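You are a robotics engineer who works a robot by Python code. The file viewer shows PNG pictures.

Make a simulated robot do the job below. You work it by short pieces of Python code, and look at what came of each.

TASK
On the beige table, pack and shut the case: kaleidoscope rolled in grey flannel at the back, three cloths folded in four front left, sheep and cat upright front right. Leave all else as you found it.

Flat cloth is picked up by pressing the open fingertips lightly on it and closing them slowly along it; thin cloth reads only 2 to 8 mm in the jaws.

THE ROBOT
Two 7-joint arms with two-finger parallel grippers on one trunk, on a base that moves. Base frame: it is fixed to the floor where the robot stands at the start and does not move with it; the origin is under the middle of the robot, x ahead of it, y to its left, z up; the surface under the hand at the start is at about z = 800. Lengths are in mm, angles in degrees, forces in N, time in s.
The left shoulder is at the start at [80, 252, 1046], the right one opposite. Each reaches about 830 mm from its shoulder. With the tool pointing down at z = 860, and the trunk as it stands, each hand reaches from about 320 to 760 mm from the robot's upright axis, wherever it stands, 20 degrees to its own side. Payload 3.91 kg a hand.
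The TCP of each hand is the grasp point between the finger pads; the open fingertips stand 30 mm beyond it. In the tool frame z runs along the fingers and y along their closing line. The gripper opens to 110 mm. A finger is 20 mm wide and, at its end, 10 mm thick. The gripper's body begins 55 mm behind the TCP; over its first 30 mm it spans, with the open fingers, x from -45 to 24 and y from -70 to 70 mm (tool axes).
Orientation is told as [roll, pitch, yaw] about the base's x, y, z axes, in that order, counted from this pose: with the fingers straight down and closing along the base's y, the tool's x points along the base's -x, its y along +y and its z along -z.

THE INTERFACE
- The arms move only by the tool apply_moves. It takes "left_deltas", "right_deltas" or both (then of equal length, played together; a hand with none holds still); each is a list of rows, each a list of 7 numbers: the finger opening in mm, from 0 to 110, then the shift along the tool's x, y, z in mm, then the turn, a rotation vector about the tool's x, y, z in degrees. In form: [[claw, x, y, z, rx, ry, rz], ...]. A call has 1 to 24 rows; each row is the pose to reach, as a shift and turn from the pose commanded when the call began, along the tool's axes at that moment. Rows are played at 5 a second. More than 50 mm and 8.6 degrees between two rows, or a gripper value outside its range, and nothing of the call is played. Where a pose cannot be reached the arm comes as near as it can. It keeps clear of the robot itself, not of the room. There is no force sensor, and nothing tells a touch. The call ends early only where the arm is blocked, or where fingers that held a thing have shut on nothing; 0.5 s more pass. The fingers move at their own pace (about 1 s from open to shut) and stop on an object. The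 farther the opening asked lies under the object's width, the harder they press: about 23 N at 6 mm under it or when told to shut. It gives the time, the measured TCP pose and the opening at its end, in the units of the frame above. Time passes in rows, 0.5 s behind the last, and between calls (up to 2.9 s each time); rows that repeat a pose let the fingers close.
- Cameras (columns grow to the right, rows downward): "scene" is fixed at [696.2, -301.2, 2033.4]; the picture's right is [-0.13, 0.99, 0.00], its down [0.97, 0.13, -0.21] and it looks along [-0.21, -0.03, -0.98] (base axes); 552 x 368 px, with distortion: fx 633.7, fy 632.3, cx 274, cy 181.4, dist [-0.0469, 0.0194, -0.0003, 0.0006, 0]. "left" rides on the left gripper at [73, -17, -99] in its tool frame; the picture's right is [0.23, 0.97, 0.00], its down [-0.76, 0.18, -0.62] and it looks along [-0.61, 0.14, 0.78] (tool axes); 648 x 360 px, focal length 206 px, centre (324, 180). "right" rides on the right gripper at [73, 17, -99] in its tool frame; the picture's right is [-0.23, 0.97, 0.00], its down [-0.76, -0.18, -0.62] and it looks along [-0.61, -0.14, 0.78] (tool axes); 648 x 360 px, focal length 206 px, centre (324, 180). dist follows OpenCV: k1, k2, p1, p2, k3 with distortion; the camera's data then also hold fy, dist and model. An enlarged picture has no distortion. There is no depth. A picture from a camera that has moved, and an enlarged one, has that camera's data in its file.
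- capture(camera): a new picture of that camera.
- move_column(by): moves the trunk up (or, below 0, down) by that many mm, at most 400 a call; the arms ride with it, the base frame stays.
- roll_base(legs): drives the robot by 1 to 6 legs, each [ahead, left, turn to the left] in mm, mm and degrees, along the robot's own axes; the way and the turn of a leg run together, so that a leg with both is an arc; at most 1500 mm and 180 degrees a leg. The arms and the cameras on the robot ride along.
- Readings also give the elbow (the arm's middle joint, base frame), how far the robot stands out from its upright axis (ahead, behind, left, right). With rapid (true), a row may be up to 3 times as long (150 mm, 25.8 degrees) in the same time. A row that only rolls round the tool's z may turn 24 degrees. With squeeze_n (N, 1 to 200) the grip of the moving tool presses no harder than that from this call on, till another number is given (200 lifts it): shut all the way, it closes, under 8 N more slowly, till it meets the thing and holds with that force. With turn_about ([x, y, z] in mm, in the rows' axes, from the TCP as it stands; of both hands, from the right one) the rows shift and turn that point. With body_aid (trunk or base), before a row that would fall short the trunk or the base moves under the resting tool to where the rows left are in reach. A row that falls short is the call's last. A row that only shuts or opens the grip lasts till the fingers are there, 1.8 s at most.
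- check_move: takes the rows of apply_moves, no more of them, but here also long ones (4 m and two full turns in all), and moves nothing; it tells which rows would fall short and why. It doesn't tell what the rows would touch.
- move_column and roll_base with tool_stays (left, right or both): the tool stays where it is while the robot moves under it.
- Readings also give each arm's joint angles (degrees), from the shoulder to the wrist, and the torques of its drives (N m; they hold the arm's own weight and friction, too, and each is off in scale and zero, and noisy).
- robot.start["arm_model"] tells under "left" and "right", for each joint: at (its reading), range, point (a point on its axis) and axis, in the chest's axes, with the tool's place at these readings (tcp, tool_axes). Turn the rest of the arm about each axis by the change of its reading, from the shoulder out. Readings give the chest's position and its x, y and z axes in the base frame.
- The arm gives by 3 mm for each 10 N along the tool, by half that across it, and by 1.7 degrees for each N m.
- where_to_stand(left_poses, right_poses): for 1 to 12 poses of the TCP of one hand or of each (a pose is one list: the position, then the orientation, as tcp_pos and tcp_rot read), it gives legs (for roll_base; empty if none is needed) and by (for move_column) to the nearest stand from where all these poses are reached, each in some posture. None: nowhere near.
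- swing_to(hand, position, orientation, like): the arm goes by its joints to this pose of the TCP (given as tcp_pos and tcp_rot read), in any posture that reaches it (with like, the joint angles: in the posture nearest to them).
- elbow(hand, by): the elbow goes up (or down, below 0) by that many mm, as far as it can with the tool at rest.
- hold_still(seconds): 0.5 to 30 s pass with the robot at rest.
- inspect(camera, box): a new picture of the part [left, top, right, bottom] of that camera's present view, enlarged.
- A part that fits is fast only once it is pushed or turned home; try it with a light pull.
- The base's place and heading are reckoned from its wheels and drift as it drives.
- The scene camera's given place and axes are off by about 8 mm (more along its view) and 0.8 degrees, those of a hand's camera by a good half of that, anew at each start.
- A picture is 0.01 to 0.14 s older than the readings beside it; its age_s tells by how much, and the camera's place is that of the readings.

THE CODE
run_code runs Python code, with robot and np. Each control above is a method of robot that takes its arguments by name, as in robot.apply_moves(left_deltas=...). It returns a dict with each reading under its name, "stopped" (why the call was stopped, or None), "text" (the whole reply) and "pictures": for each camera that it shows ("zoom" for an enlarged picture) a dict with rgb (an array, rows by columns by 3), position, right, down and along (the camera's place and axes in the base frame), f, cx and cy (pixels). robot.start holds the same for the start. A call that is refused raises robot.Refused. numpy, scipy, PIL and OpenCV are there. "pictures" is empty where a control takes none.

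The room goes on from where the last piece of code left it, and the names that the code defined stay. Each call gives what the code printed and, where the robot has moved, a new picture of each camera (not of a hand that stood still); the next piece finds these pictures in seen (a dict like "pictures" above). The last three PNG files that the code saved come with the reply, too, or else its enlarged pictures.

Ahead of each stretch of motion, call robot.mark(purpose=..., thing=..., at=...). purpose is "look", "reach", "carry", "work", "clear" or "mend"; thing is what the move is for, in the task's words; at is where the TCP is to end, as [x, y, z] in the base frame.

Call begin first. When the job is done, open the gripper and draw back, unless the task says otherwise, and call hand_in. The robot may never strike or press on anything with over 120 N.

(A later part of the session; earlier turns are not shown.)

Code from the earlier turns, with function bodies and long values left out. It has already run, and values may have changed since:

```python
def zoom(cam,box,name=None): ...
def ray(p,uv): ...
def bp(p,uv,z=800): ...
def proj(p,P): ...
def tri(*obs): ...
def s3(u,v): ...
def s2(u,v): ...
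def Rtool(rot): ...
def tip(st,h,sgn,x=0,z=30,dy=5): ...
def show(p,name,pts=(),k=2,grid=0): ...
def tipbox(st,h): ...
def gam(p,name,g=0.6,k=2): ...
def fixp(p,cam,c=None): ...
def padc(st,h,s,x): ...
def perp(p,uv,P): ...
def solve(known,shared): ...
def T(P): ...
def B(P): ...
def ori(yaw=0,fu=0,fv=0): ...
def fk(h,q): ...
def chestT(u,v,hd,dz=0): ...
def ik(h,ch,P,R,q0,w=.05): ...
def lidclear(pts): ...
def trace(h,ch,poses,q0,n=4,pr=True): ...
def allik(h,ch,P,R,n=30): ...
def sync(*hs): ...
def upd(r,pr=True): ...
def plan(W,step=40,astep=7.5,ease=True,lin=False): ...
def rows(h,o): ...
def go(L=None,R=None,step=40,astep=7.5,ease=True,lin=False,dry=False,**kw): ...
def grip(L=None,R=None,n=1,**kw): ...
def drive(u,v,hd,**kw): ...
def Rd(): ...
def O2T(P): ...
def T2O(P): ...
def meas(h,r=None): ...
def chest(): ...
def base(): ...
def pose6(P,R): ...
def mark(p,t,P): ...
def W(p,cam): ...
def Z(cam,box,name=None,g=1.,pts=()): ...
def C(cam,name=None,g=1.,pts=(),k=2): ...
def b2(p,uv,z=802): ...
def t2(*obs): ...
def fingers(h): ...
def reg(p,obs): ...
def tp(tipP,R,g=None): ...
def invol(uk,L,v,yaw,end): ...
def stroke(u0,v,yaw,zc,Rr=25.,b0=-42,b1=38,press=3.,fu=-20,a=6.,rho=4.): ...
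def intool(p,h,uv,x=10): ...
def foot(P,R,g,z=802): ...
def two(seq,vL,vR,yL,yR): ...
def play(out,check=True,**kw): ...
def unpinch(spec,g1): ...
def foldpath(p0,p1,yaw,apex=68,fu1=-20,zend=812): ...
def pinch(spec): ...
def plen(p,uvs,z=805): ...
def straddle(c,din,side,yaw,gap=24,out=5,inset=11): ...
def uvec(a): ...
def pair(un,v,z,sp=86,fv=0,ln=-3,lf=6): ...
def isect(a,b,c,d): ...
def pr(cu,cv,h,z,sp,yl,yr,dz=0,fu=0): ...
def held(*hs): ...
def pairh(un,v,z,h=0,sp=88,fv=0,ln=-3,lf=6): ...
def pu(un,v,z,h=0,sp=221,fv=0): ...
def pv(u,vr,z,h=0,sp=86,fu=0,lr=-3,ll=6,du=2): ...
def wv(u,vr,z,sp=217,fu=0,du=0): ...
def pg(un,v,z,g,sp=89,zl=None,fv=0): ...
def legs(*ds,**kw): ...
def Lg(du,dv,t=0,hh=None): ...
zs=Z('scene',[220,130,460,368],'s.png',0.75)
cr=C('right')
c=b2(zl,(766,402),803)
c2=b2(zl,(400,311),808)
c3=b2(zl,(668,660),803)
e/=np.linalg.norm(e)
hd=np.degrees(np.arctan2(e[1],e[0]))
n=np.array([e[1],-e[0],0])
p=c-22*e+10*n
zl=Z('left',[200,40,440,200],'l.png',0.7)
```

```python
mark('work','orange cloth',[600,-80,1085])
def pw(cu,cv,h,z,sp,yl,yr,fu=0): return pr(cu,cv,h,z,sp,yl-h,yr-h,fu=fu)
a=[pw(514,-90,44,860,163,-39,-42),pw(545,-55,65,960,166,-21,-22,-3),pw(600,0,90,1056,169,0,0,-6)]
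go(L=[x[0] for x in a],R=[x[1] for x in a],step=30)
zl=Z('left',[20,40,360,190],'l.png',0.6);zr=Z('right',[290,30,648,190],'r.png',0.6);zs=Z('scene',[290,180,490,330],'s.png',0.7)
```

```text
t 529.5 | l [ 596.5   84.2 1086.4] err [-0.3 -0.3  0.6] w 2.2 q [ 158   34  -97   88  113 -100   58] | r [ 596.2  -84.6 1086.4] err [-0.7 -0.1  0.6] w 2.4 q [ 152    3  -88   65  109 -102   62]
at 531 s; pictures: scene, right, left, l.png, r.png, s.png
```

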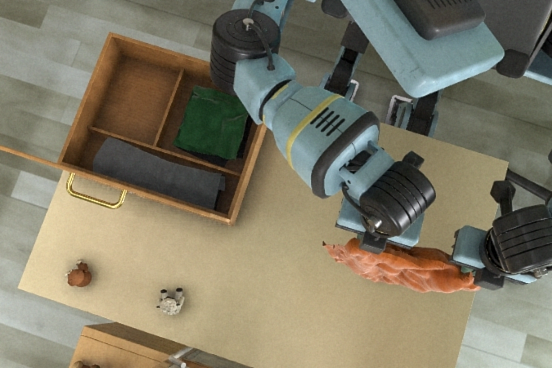

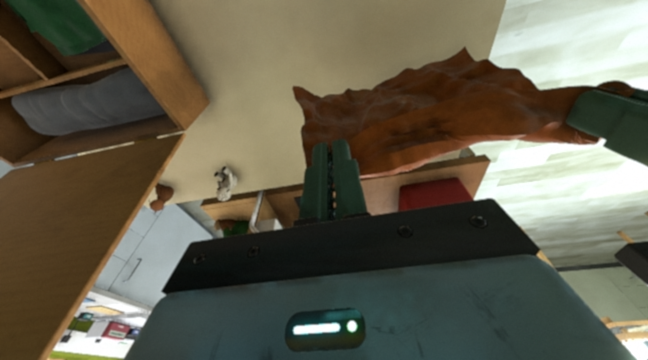

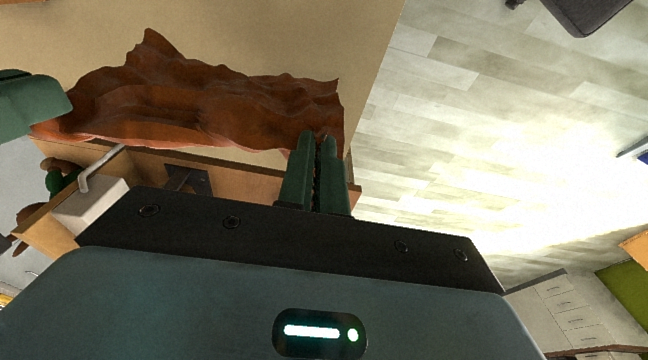

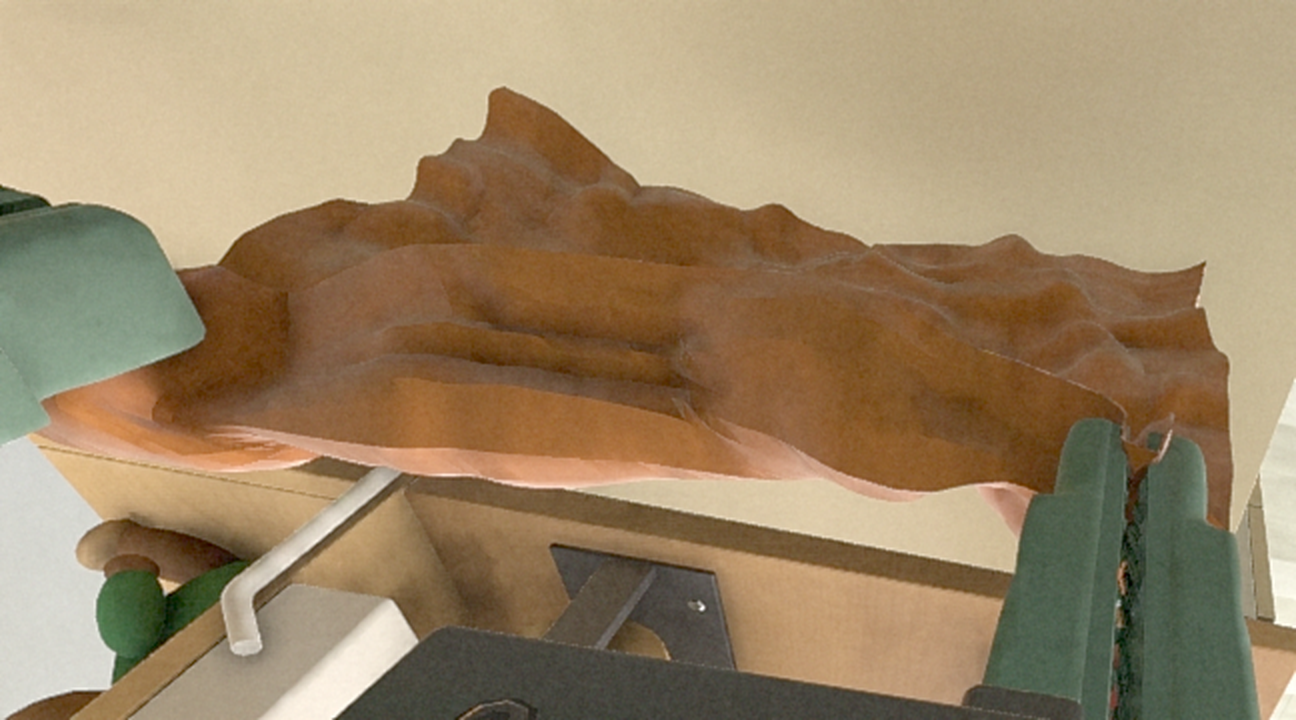

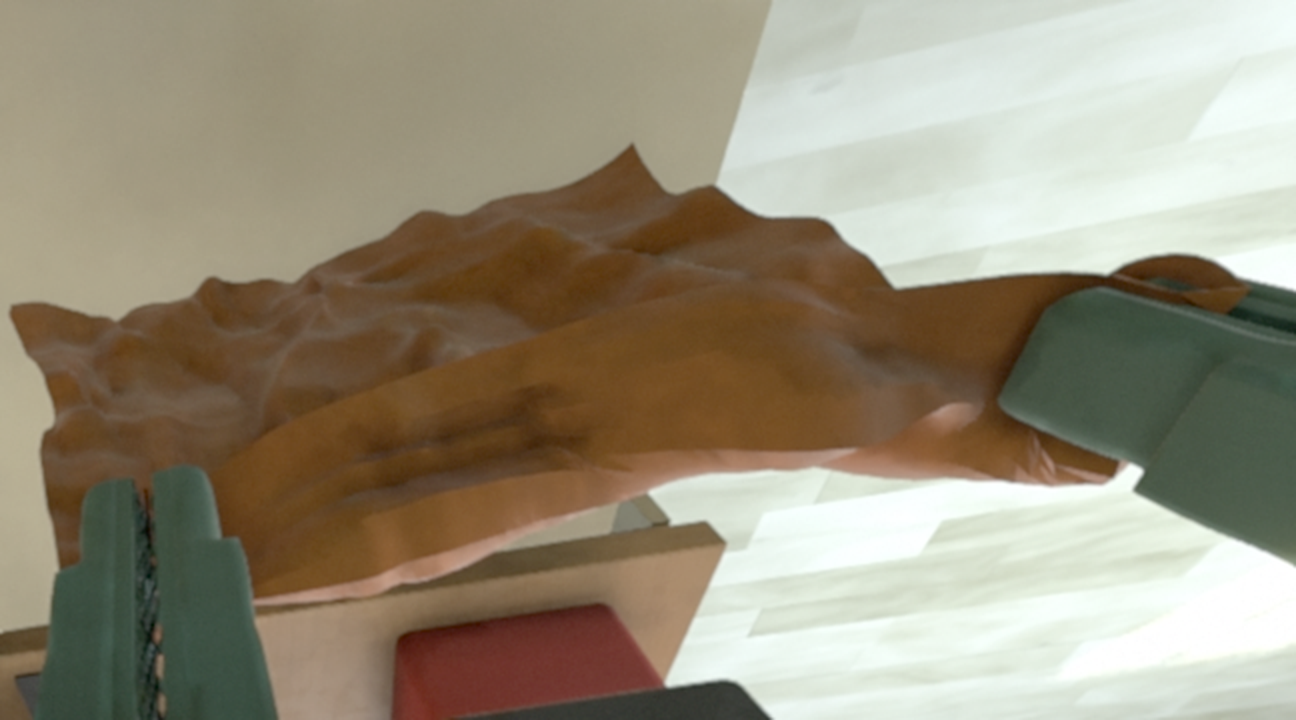

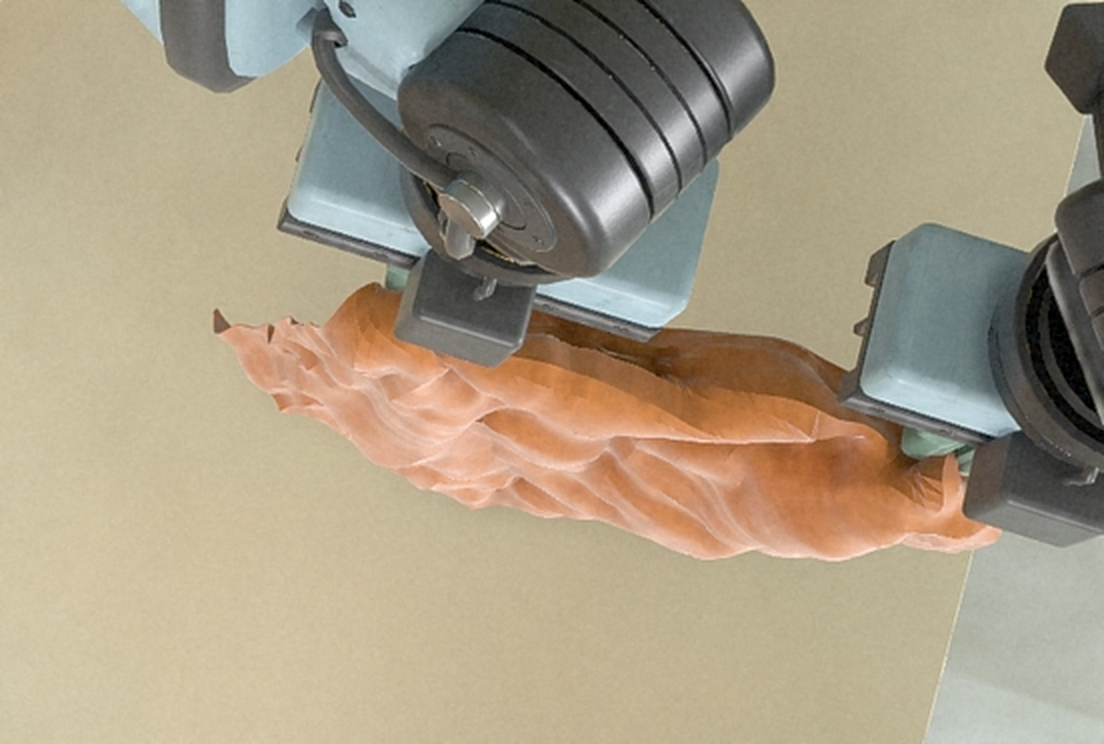

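```python
print('L',t2((zl,(1206,262)),(zr,(633,143))),'R',t2((zl,(500,87)),(zr,(12,306))))
print(t2((zl,(1015,236)),(zr,(422,211))),t2((zl,(778,205)),(zr,(212,278))))
print('hem',t2((zl,(415,245)),(zr,(270,435))),t2((zl,(880,290)),(zr,(730,283))))
```

```text
L (array([626.6, 110.6, 851.9]), [5.9, 5.9]) R (array([ 622.5, -138.5,  869. ]), [2.8, 2.8])
(array([635.7,  33.8, 846.4]), [6.5, 6.5]) (array([640.3, -55. , 855.8]), [7.6, 7.6])
hem (array([ 603.4,  -56.4, 1025.9]), [1.6, 1.6]) (array([ 587.5,   33.1, 1032.3]), [0.7, 0.7])
at 531 s; pictures: none, as the robot has not moved
```

```python
mark('work','orange cloth',[412,-98,838])
a=[pr(640,-4,90,1040,176,-90,-90,fu=-8),pr(664,-6,90,1012,181,-90,-90,fu=-9),pr(654,-6,90,988,182,-90,-90,fu=-9),pr(572,-6,90,906,182,-90,-90,fu=-6),pr(494,-6,90,834,182,-90,-90,fu=-2),pr(448,-6,90,816,182,-90,-90,fu=2),pr(412,-6,90,810,182,-90,-90,fu=4)]
go(L=[x[0] for x in a],R=[x[1] for x in a],step=28)
zs=Z('scene',[290,130,500,310],'s.png',0.7);zl=C('left','l.png',0.6);zr=C('right','r.png',0.6)
```

```text
t 534.4 | l [413.8  85.2 840.4] err [-0.3  0.2  0.5] w 2.2 q [ 141   47 -109  137   97  -77   89] | r [412.9 -96.5 840.4] err [-1.2  0.5  0.5] w 2.4 q [133  14 -99 118  99 -79  99]
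at 534 s; pictures: scene, right, left, s.png, l.png, r.png
```

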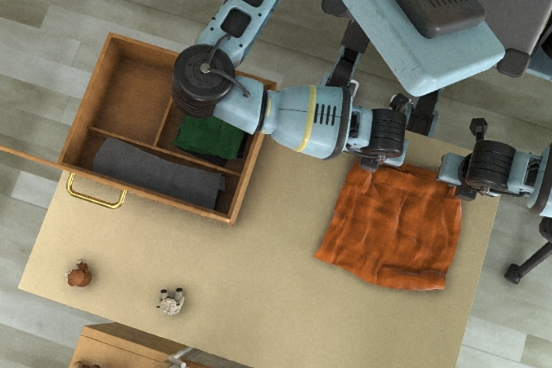

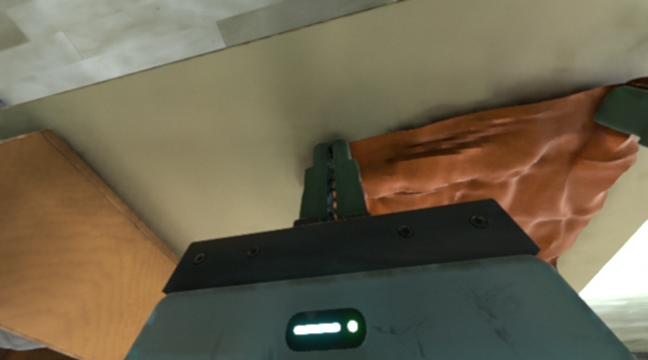

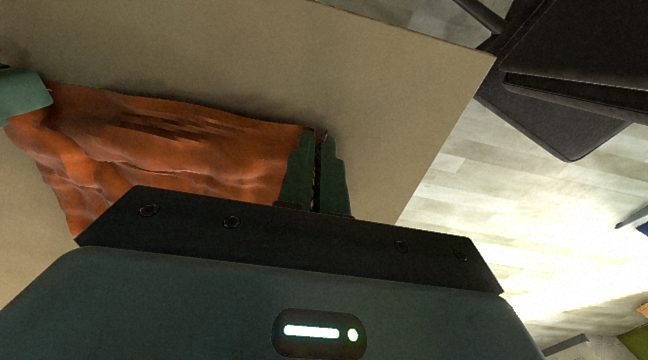

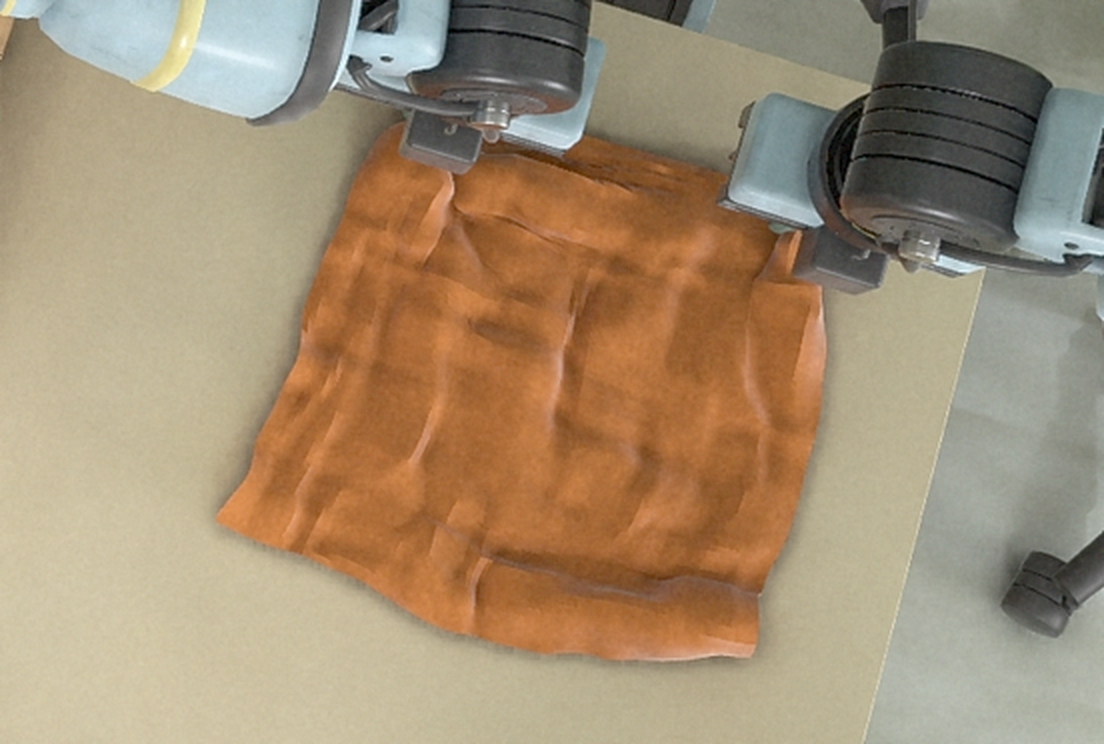

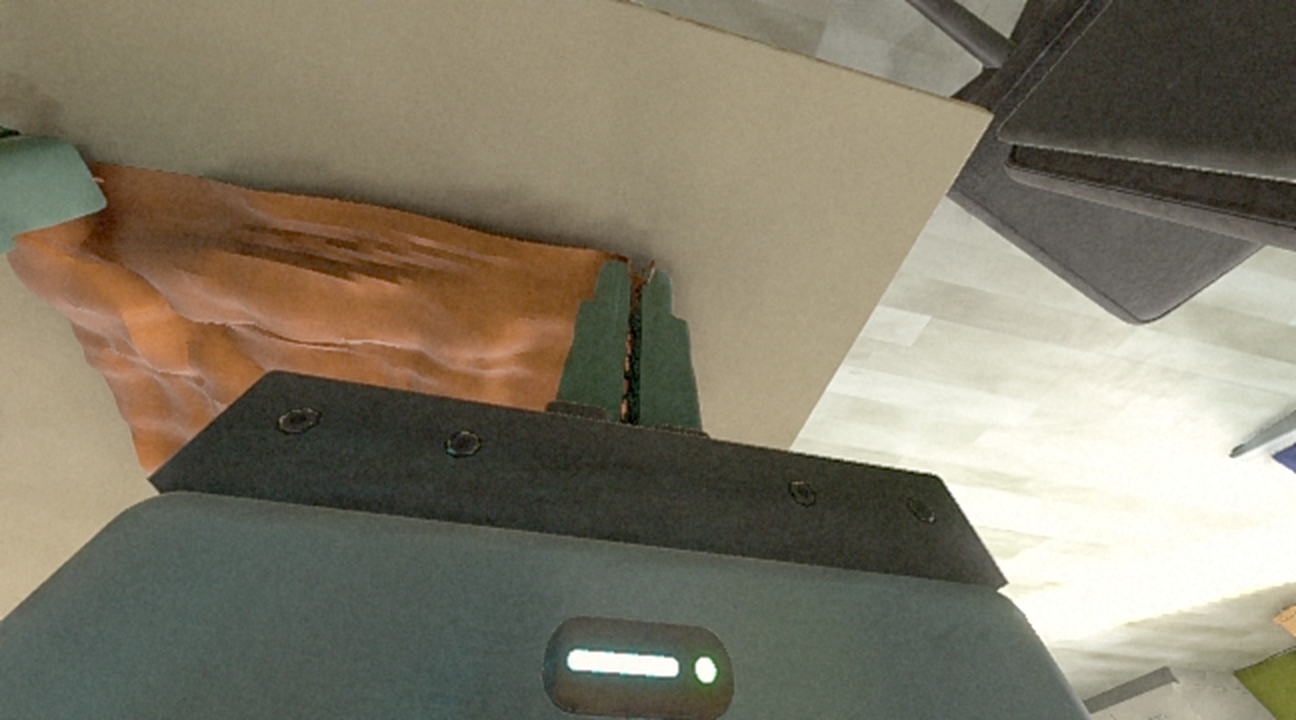

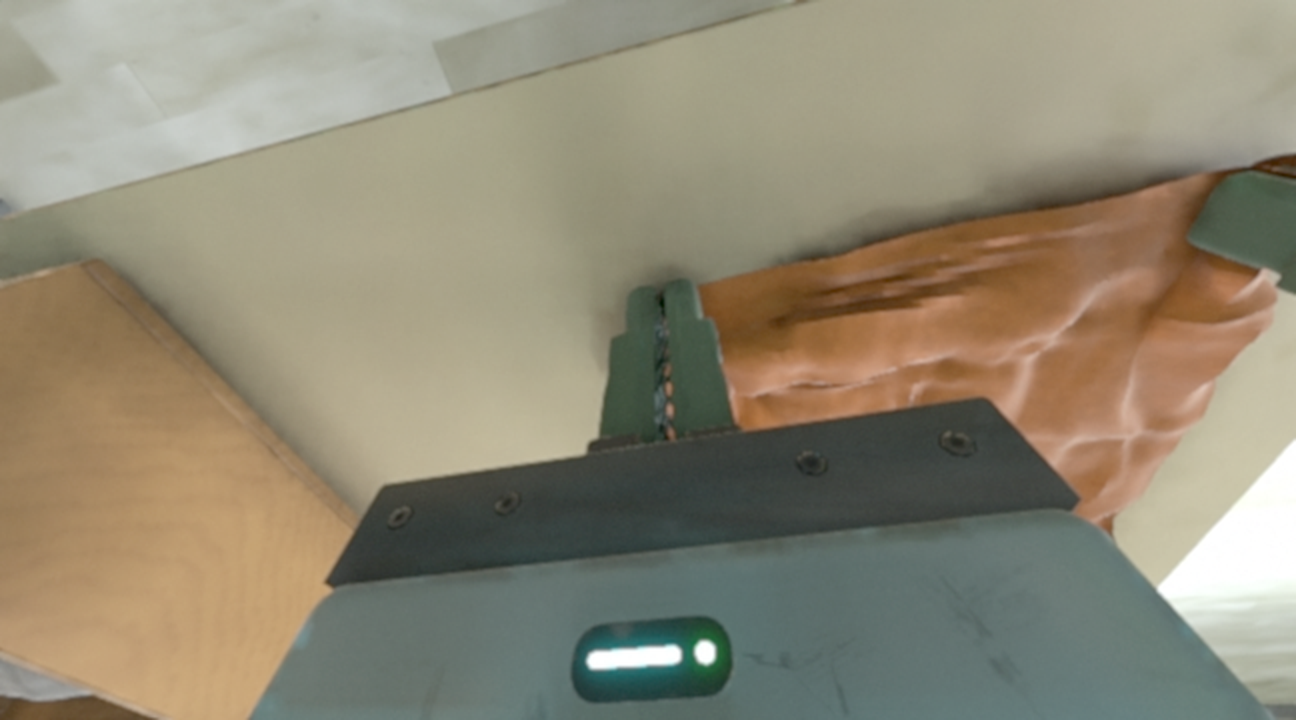

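```python
a=pr(408,-6,90,806.5,182,-90,-90,fu=5); go(L=[a[0]],R=[a[1]])
unpinch({'left':[0,14,0],'right':[0,-14,0]},30)
mark('reach','orange cloth',[520,-118,890])
go(L=[tp([409,122,808],ori(0,6),30),tp([414,130,835],ori(0,6),34),tp([465,125,865],ori(-45,2),42),tp([520,112,862],ori(-90),48)],
   R=[tp([408,-134,808],ori(0,4),30),tp([412,-142,835],ori(0,3),34),tp([465,-134,865],ori(45,2),42),tp([520,-122,862],ori(90),48)],step=30,astep=8)
zs=Z('scene',[290,130,500,310],'s.png',0.7);zl=Z('left',[140,50,480,230],'l.png',0.6);zr=Z('right',[170,50,510,230],'r.png',0.6)
```

```text
t 534.9 | l [410.6  85.  837.6] err [-0.  -0.   1.2] w 2.2 q [ 140   47 -109  137   98  -77   89] | r [410.3 -96.8 837.7] err [-0.3  0.2  1.3] w 2.4 q [133  14 -99 118  99 -79  98]
t 536.0 | l [410.8  98.8 835.9] err [ 0.2 -0.2 -0.5] w 30.0 q [ 140   50 -110  137   97  -78   87] | r [ 409.9 -111.4  836.1] err [-0.7 -0.4 -0.3] w 30.5 q [132  17 -99 120  99 -79  98]
t 539.2 | l [520.  112.1 891.2] err [-0.   0.1 -0.8] w 48.1 q [ 141   49 -100  118  100  -86  -19] | r [ 519.3 -121.8  892.3] err [-0.7  0.2  0.3] w 48.3 q [132  18 -90 102  98 -90  -9]
at 539 s; pictures: scene, right, left, s.png, l.png, r.png
```

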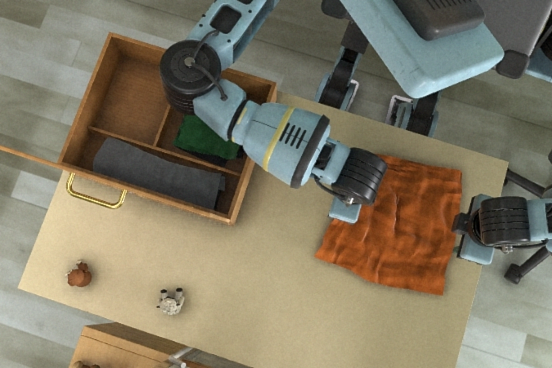

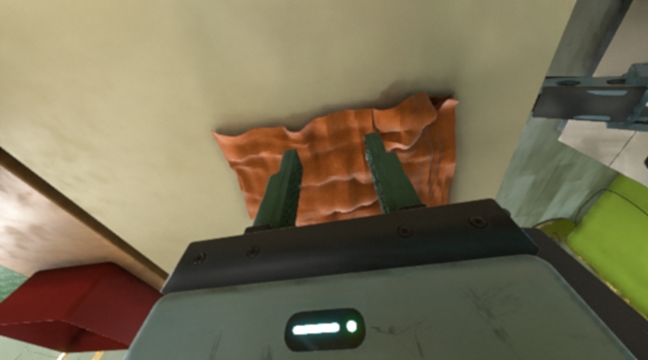

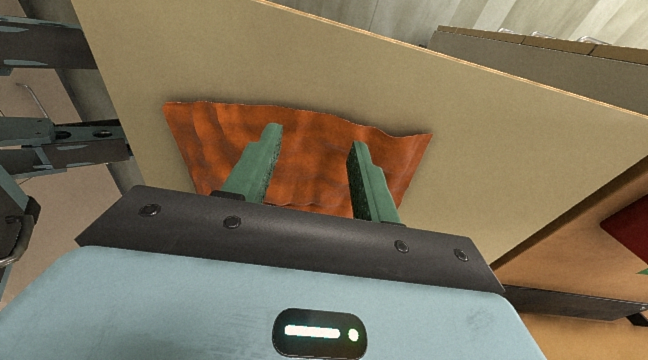

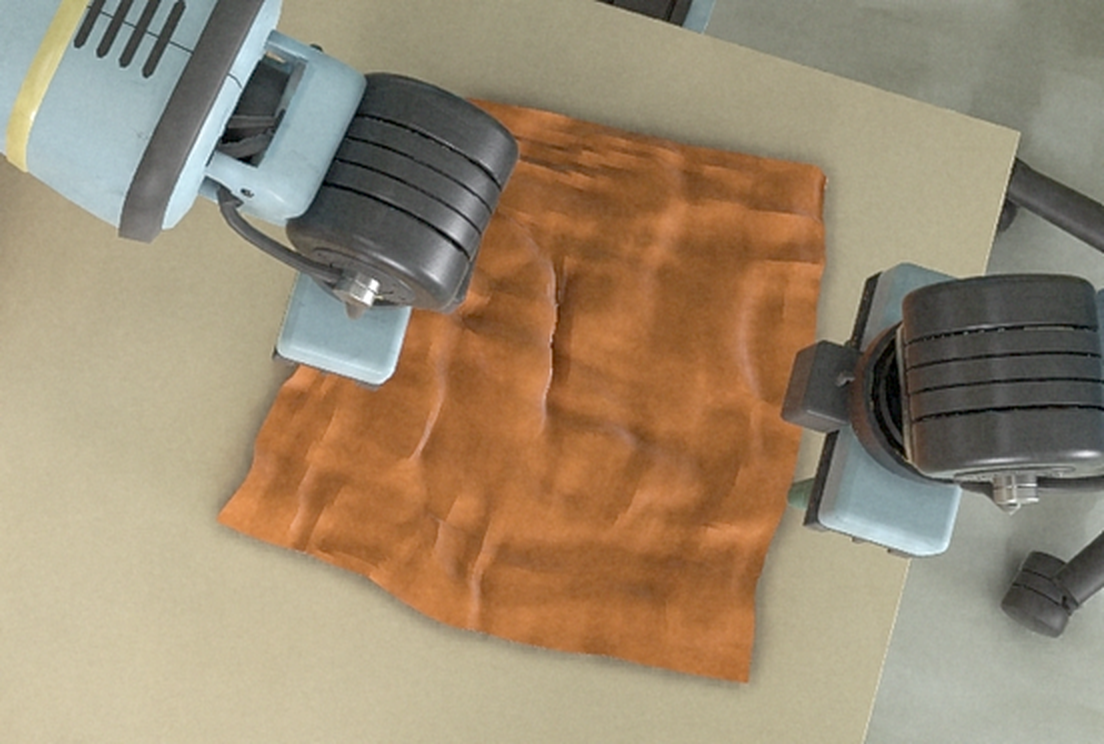

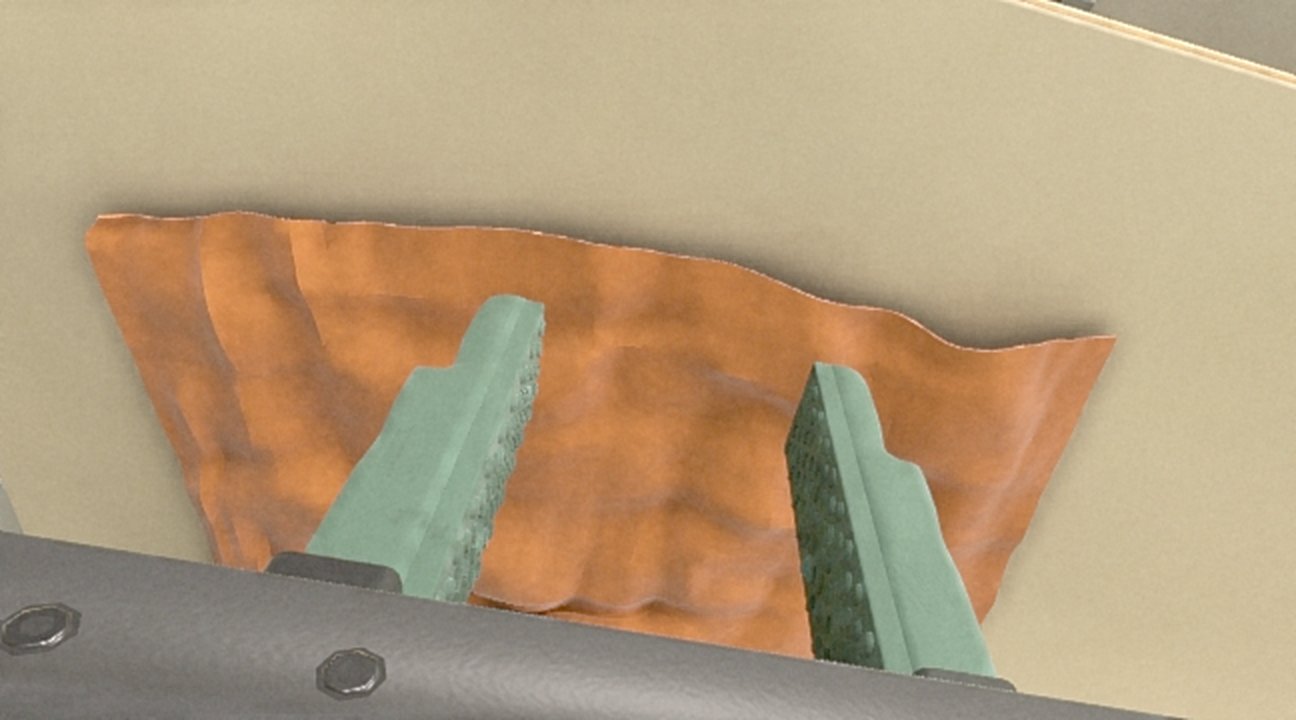

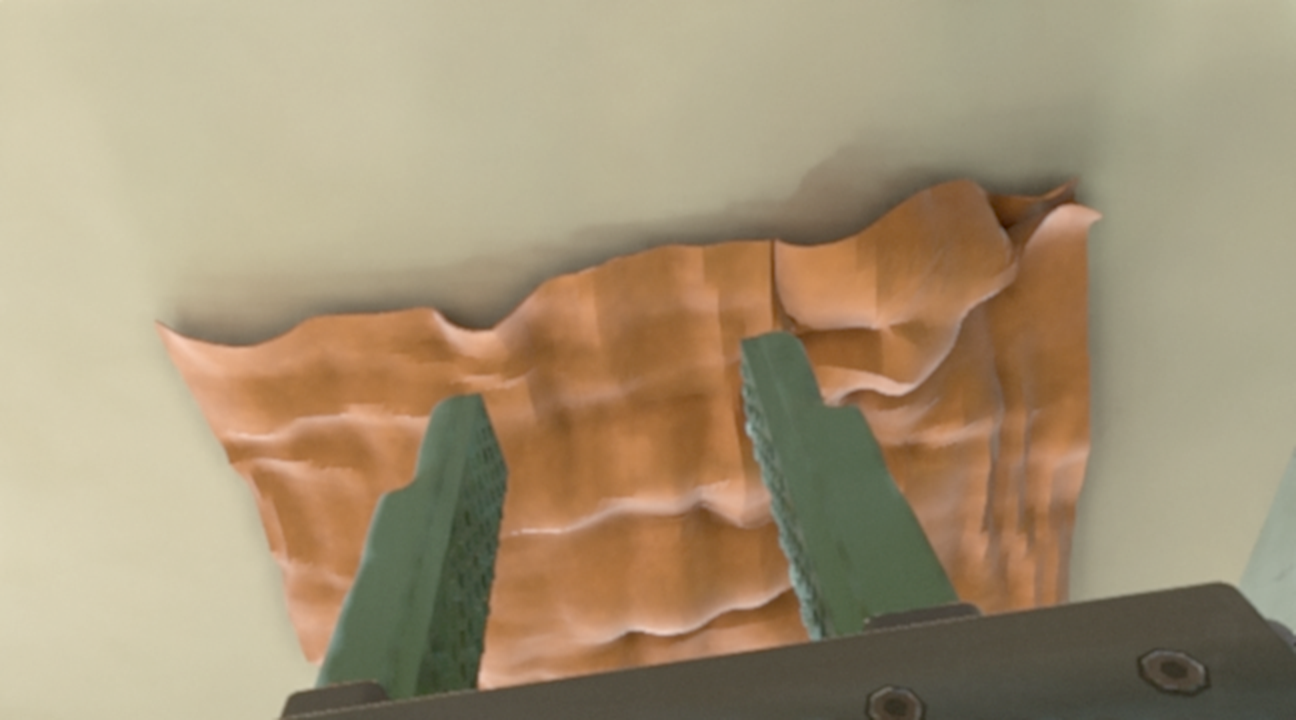

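```python
print('NL',t2((zl,(97,216)),(zs,(826,176))),b2(zl,(97,216),805),b2(zl,(86,235),810))
print('FL',t2((zl,(1116,337)),(zs,(748,682))),b2(zl,(1116,337),804))
print('FR',t2((zr,(157,323)),(zs,(218,519))),b2(zr,(157,323),804))
print('NR',b2(zr,(1078,181),804),b2(zr,(1102,215),815))
for p in [(240,212),(500,229),(620,246),(730,262),(830,302),(895,311),(980,350)]: print('l',p,b2(zl,p,805))
for p in [(240,346),(310,319),(430,308),(480,330),(545,281),(665,246),(772,240),(830,243),(950,181),(1015,250)]: print('r',p,b2(zr,p,805),b2(zr,p,822))
zr2=Z('right',[370,70,480,160],'r.png',0.6)
```

```text
NL (array([386.4,  96.1, 811.8]), [3.1, 3.1]) [384.9  91.9 805. ] [384.8  89.1 810. ]
FL (array([626.1, 123.1, 815.4]), [1.4, 1.4]) [632.6 118.1 804. ]
FR (array([ 632.3, -134.7,  806.8]), [4.3, 4.3]) [ 635.5 -137.9  804. ]
NR [ 409.  -123.4  804. ] [ 408.3 -119.   815. ]
l (240, 212) [417.9 100.5 805. ]
l (500, 229) [477.2 110.3 805. ]
l (620, 246) [505.3 112.8 805. ]
l (730, 262) [531.7 115.  805. ]
l (830, 302) [558.3 110.8 805. ]
l (895, 311) [574.8 112.2 805. ]
l (980, 350) [600.1 107.2 805. ]
r (240, 346) [ 617.1 -127.7  805. ] [ 607.2 -134.1  822. ]
r (310, 319) [ 595.9 -130.7  805. ] [ 587.9 -136.8  822. ]
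r (430, 308) [ 564.8 -126.9  805. ] [ 559.7 -133.3  822. ]
r (480, 330) [ 554.3 -118.4  805. ] [ 550.  -125.6  822. ]
r (545, 281) [ 534.6 -127.4  805. ] [ 532.1 -133.8  822. ]
r (665, 246) [ 504.1 -129.6  805. ] [ 504.4 -135.8  822. ]
r (772, 240) [ 478.9 -125.4  805. ] [ 481.4 -132.   822. ]
r (830, 243) [ 465.3 -121.7  805. ] [ 469.1 -128.6  822. ]
r (950, 181) [ 438.  -130.2  805. ] [ 444.3 -136.3  822. ]
r (1015, 250) [ 421.8 -110.3  805. ] [ 429.5 -118.2  822. ]
at 539 s; pictures: r.png
```

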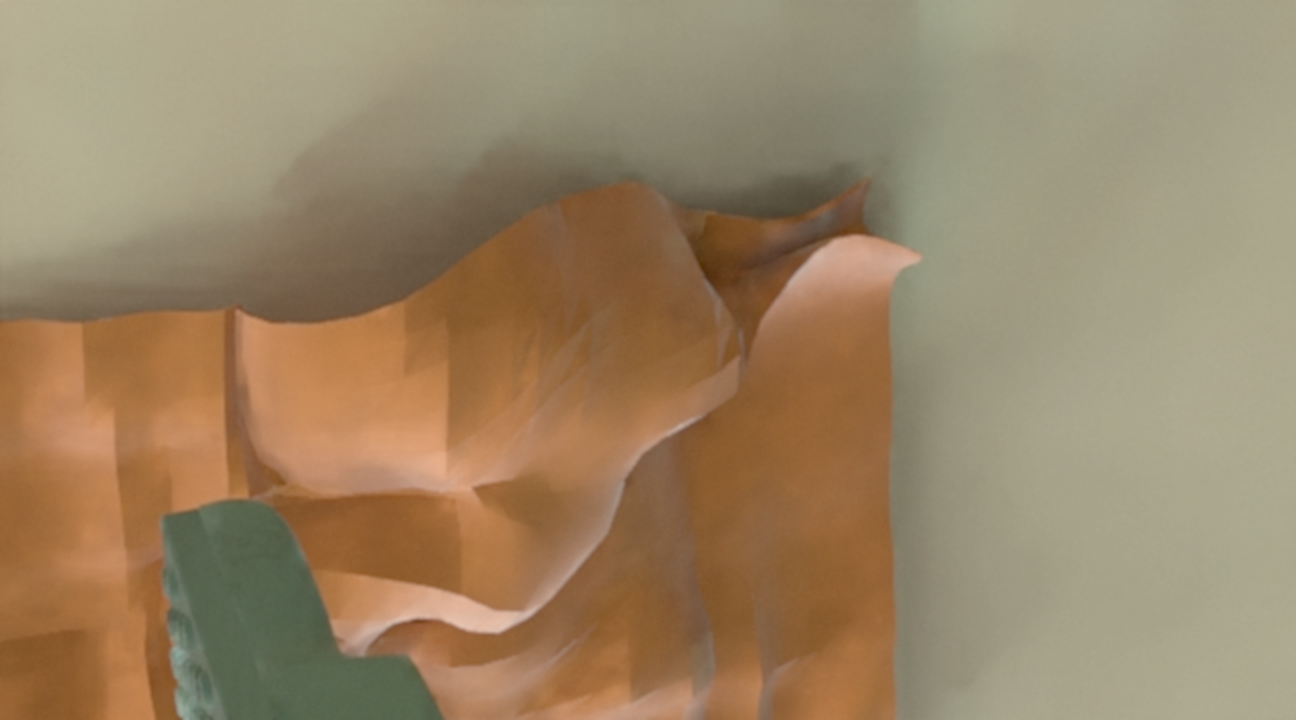

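```python
mark('work','orange cloth',[517,-119,832])
go(L=[tp([515,104,835],ori(-88),48),tp([514,102,814],ori(-86),48),tp([514,102,800.6],ori(-86),48)],
   R=[tp([518,-120,835],ori(90),48),tp([517,-119,814],ori(90),48),tp([517,-119,801.2],ori(90),48)],step=22)
pinch({'left':[0,0,0],'right':[0,0,0]})
cl=C('left','l.png',0.6);cr=C('right','r.png',0.6)
```

```text
t 540.9 | l [513.7 101.6 832.8] err [-0.3 -0.4  2.2] w 48.1 q [ 136   48 -105  120   93  -80  -12] | r [ 516.2 -118.2  834.2] err [-0.8  0.8  3. ] w 47.5 q [128  17 -95 103  92 -85  -8]
t 549.9 | l [513.9 101.6 832.8] err [-0.1 -0.4  2.2] w 2.4 q [ 136   48 -105  120   93  -81  -12] | r [ 516.3 -118.1  834.2] err [-0.7  0.9  3. ] w 10.0 q [128  17 -95 102  92 -86  -8]
at 550 s; pictures: scene, right, left, l.png, r.png
```

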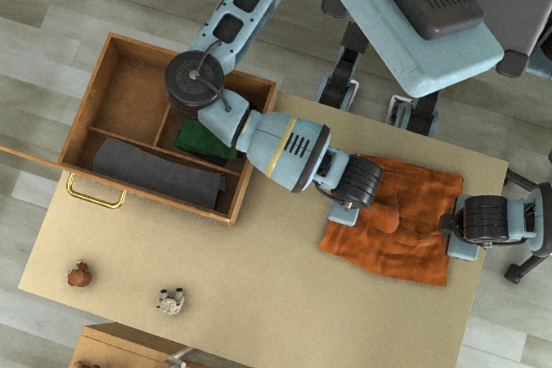

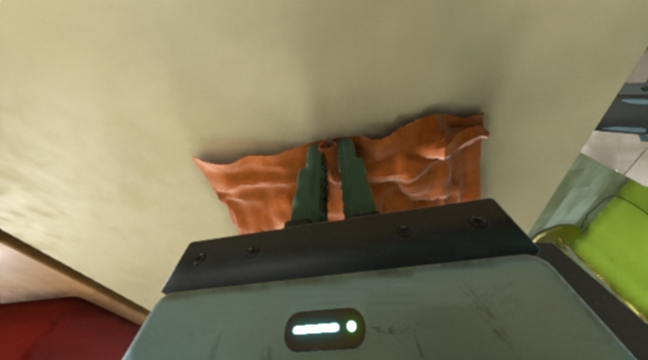

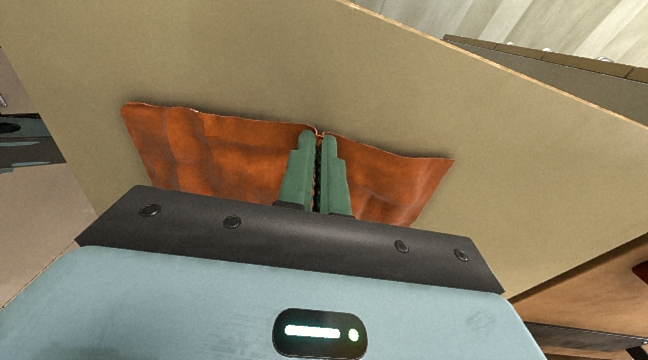

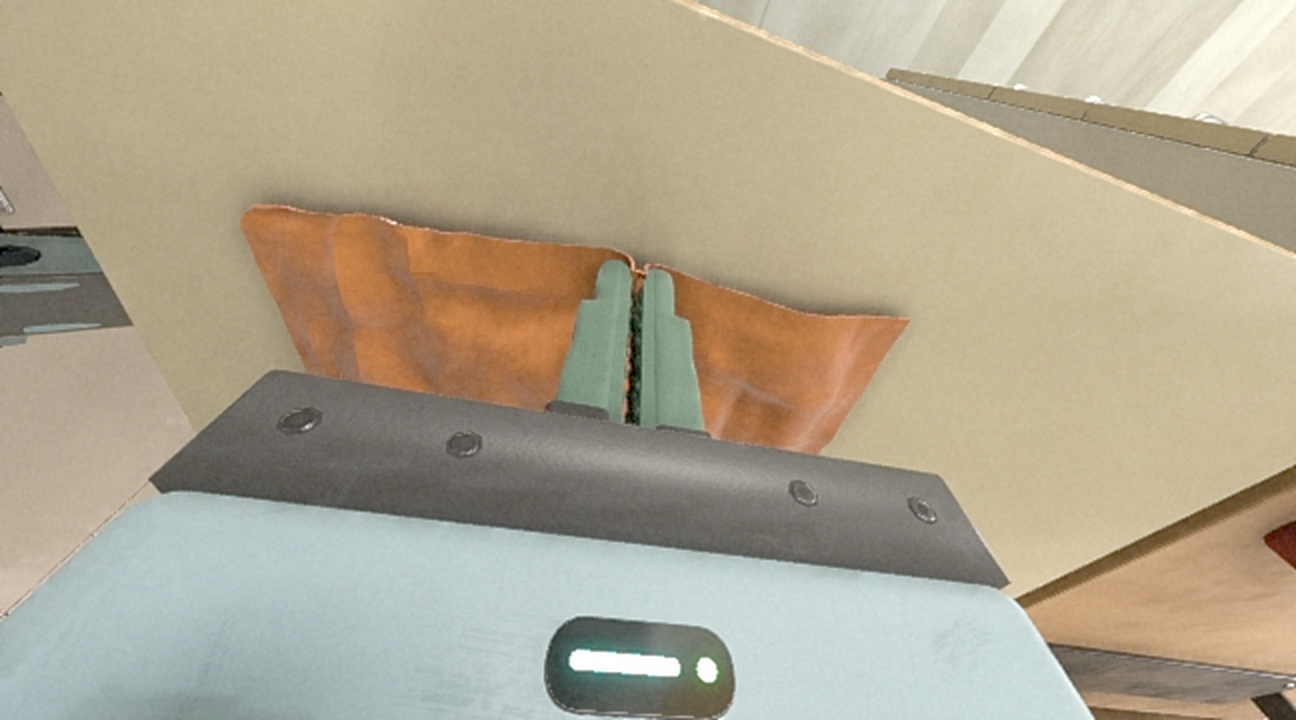

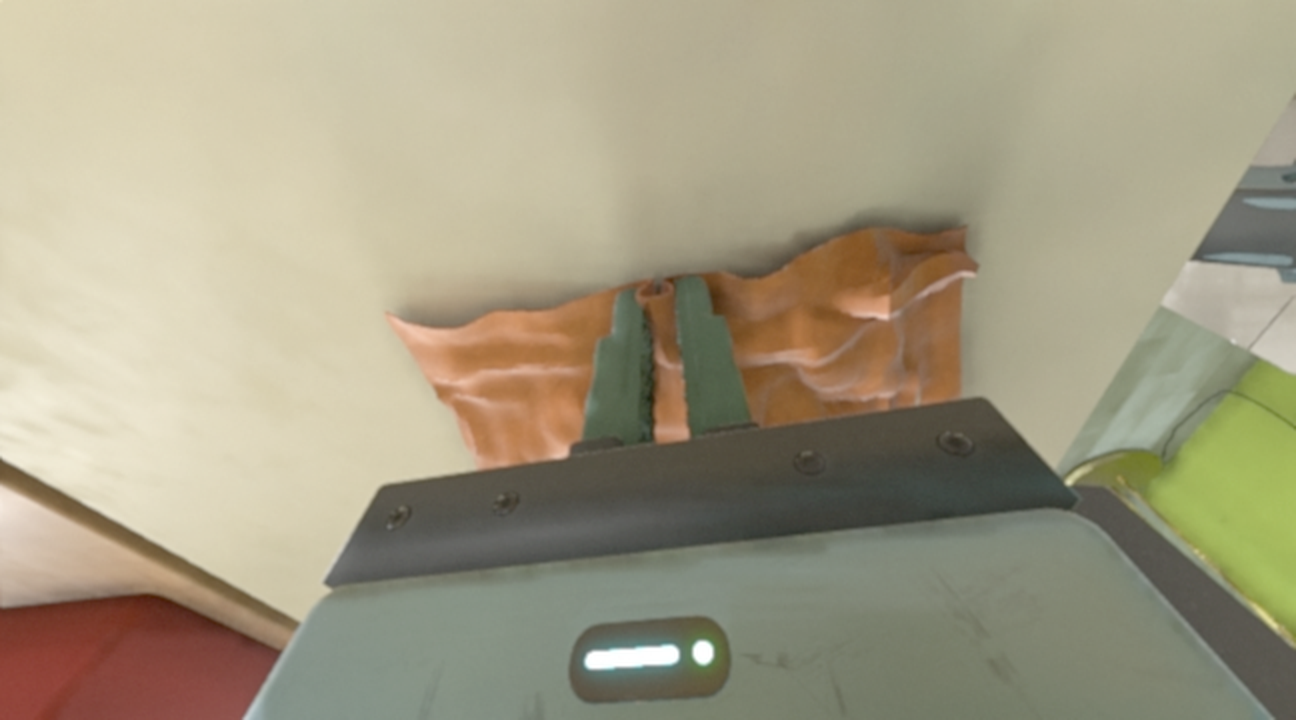

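```python
print('L near',b2(cl,(250,208),806),'far',b2(cl,(909,321),808));print('R near',b2(cr,(966,228),806),'far',b2(cr,(386,313),806))
mark('work','orange cloth',[560,-183,965])
a=[wv(518,-122,842,222,0,-3),wv(532,-148,905,225,-1,-2),wv(560,-183,936,226,-3,0)]
go(L=[x[0] for x in a],R=[x[1] for x in a],step=24)
zl=Z('left',[200,30,440,190],'l.png',0.6);zr=Z('right',[200,30,440,190],'r.png',0.6);zs=Z('scene',[270,150,470,300],'s.png',0.6)
```

```text
L near [395.8  96.8 806. ] far [611.4 120.9 808. ]
R near [ 416.  -126.1  806. ] far [ 616.3 -137.9  806. ]
t 552.0 | l [558.6  42.9 966. ] err [ 0.2 -0.1  0. ] w 2.4 q [146  35 -96 105 106 -91 -18] | r [ 558.1 -183.3  966.1] err [-0.4 -0.3  0.1] w 10.0 q [139  25 -87  97 102 -96 -20]
at 553 s; pictures: scene, right, left, l.png, r.png, s.png
```

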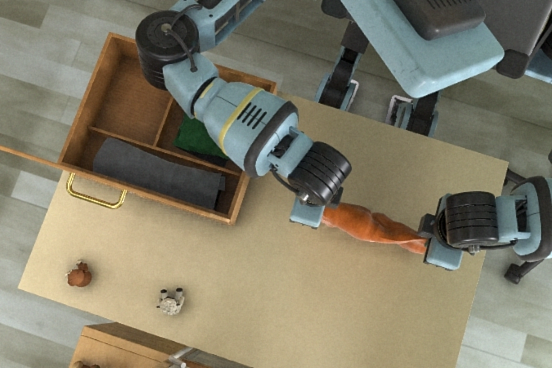

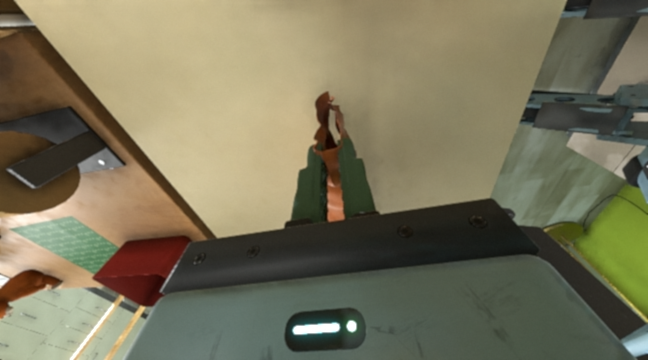

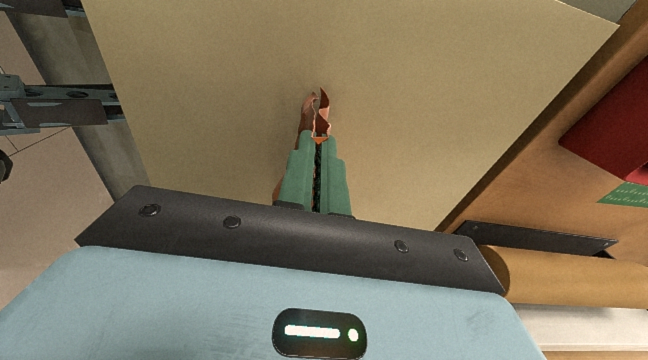

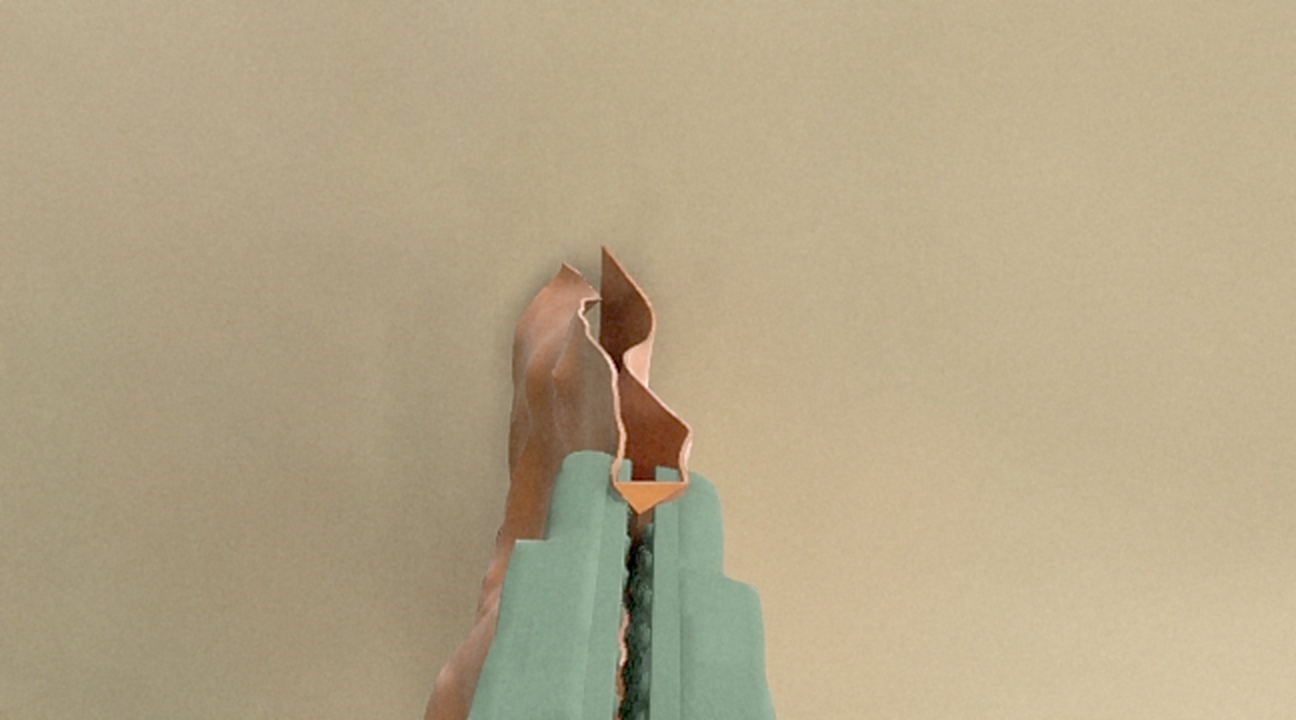

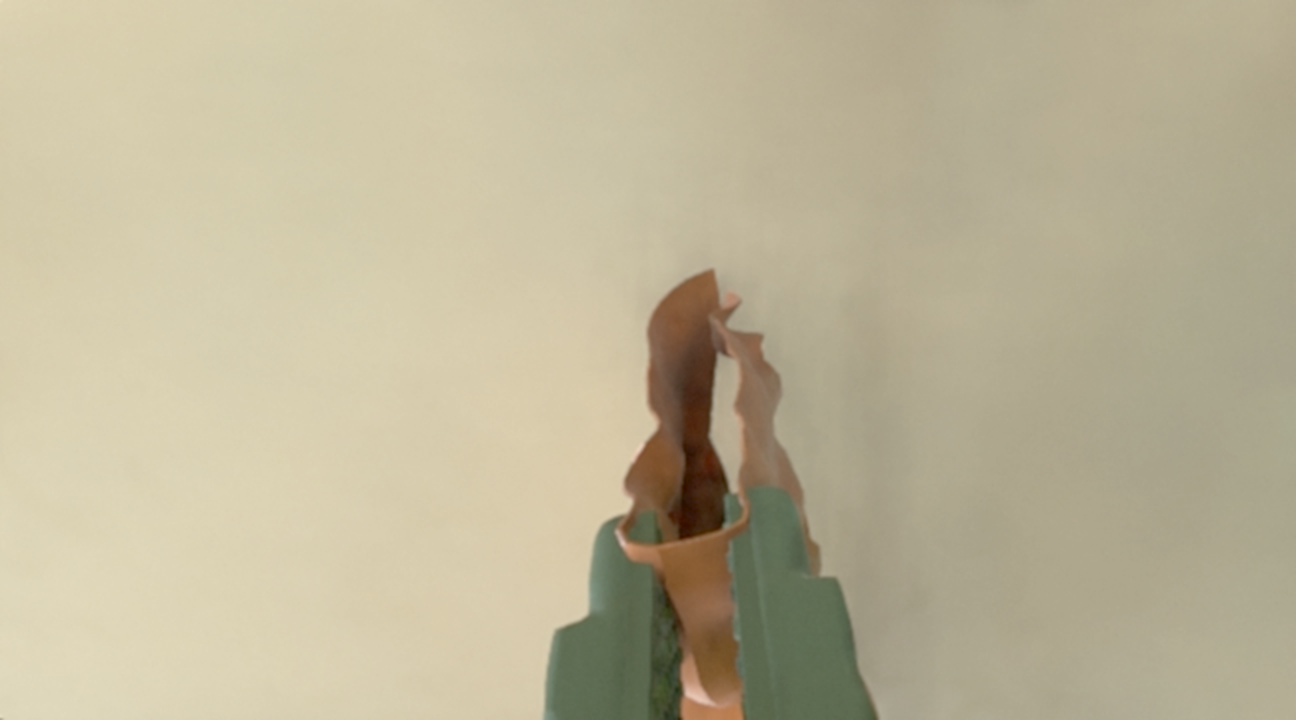

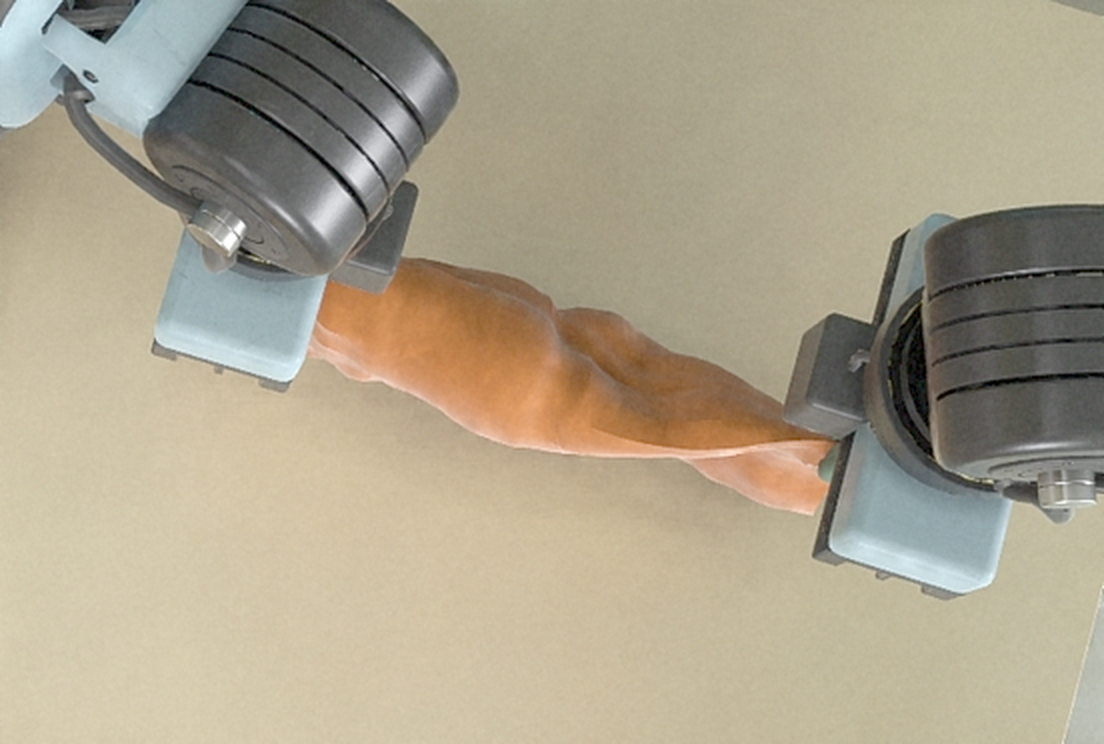

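```python
mark('work','orange cloth',[428,-184,838])
a=[wv(580,-184,928,227,-3),wv(570,-184,908,227,-4),wv(524,-184,862,228,-5),wv(476,-184,821,228,-6),wv(430,-184,809,228,-4)]
go(L=[x[0] for x in a],R=[x[1] for x in a],step=22)
zl=Z('left',[200,30,560,220],'l.png',0.6);zr=Z('right',[100,30,460,220],'r.png',0.6);zs=Z('scene',[270,130,470,280],'s.png',0.6)
```

```text
t 555.7 | l [427.5  44.4 839.1] err [-0.4  0.4  0.2] w 2.4 q [ 138   39 -105  136   89  -79    9] | r [ 427.4 -184.5  839.2] err [-0.5 -0.5  0.3] w 10.0 q [128  31 -95 130  88 -86   6]
at 556 s; pictures: scene, right, left, l.png, r.png, s.png
```

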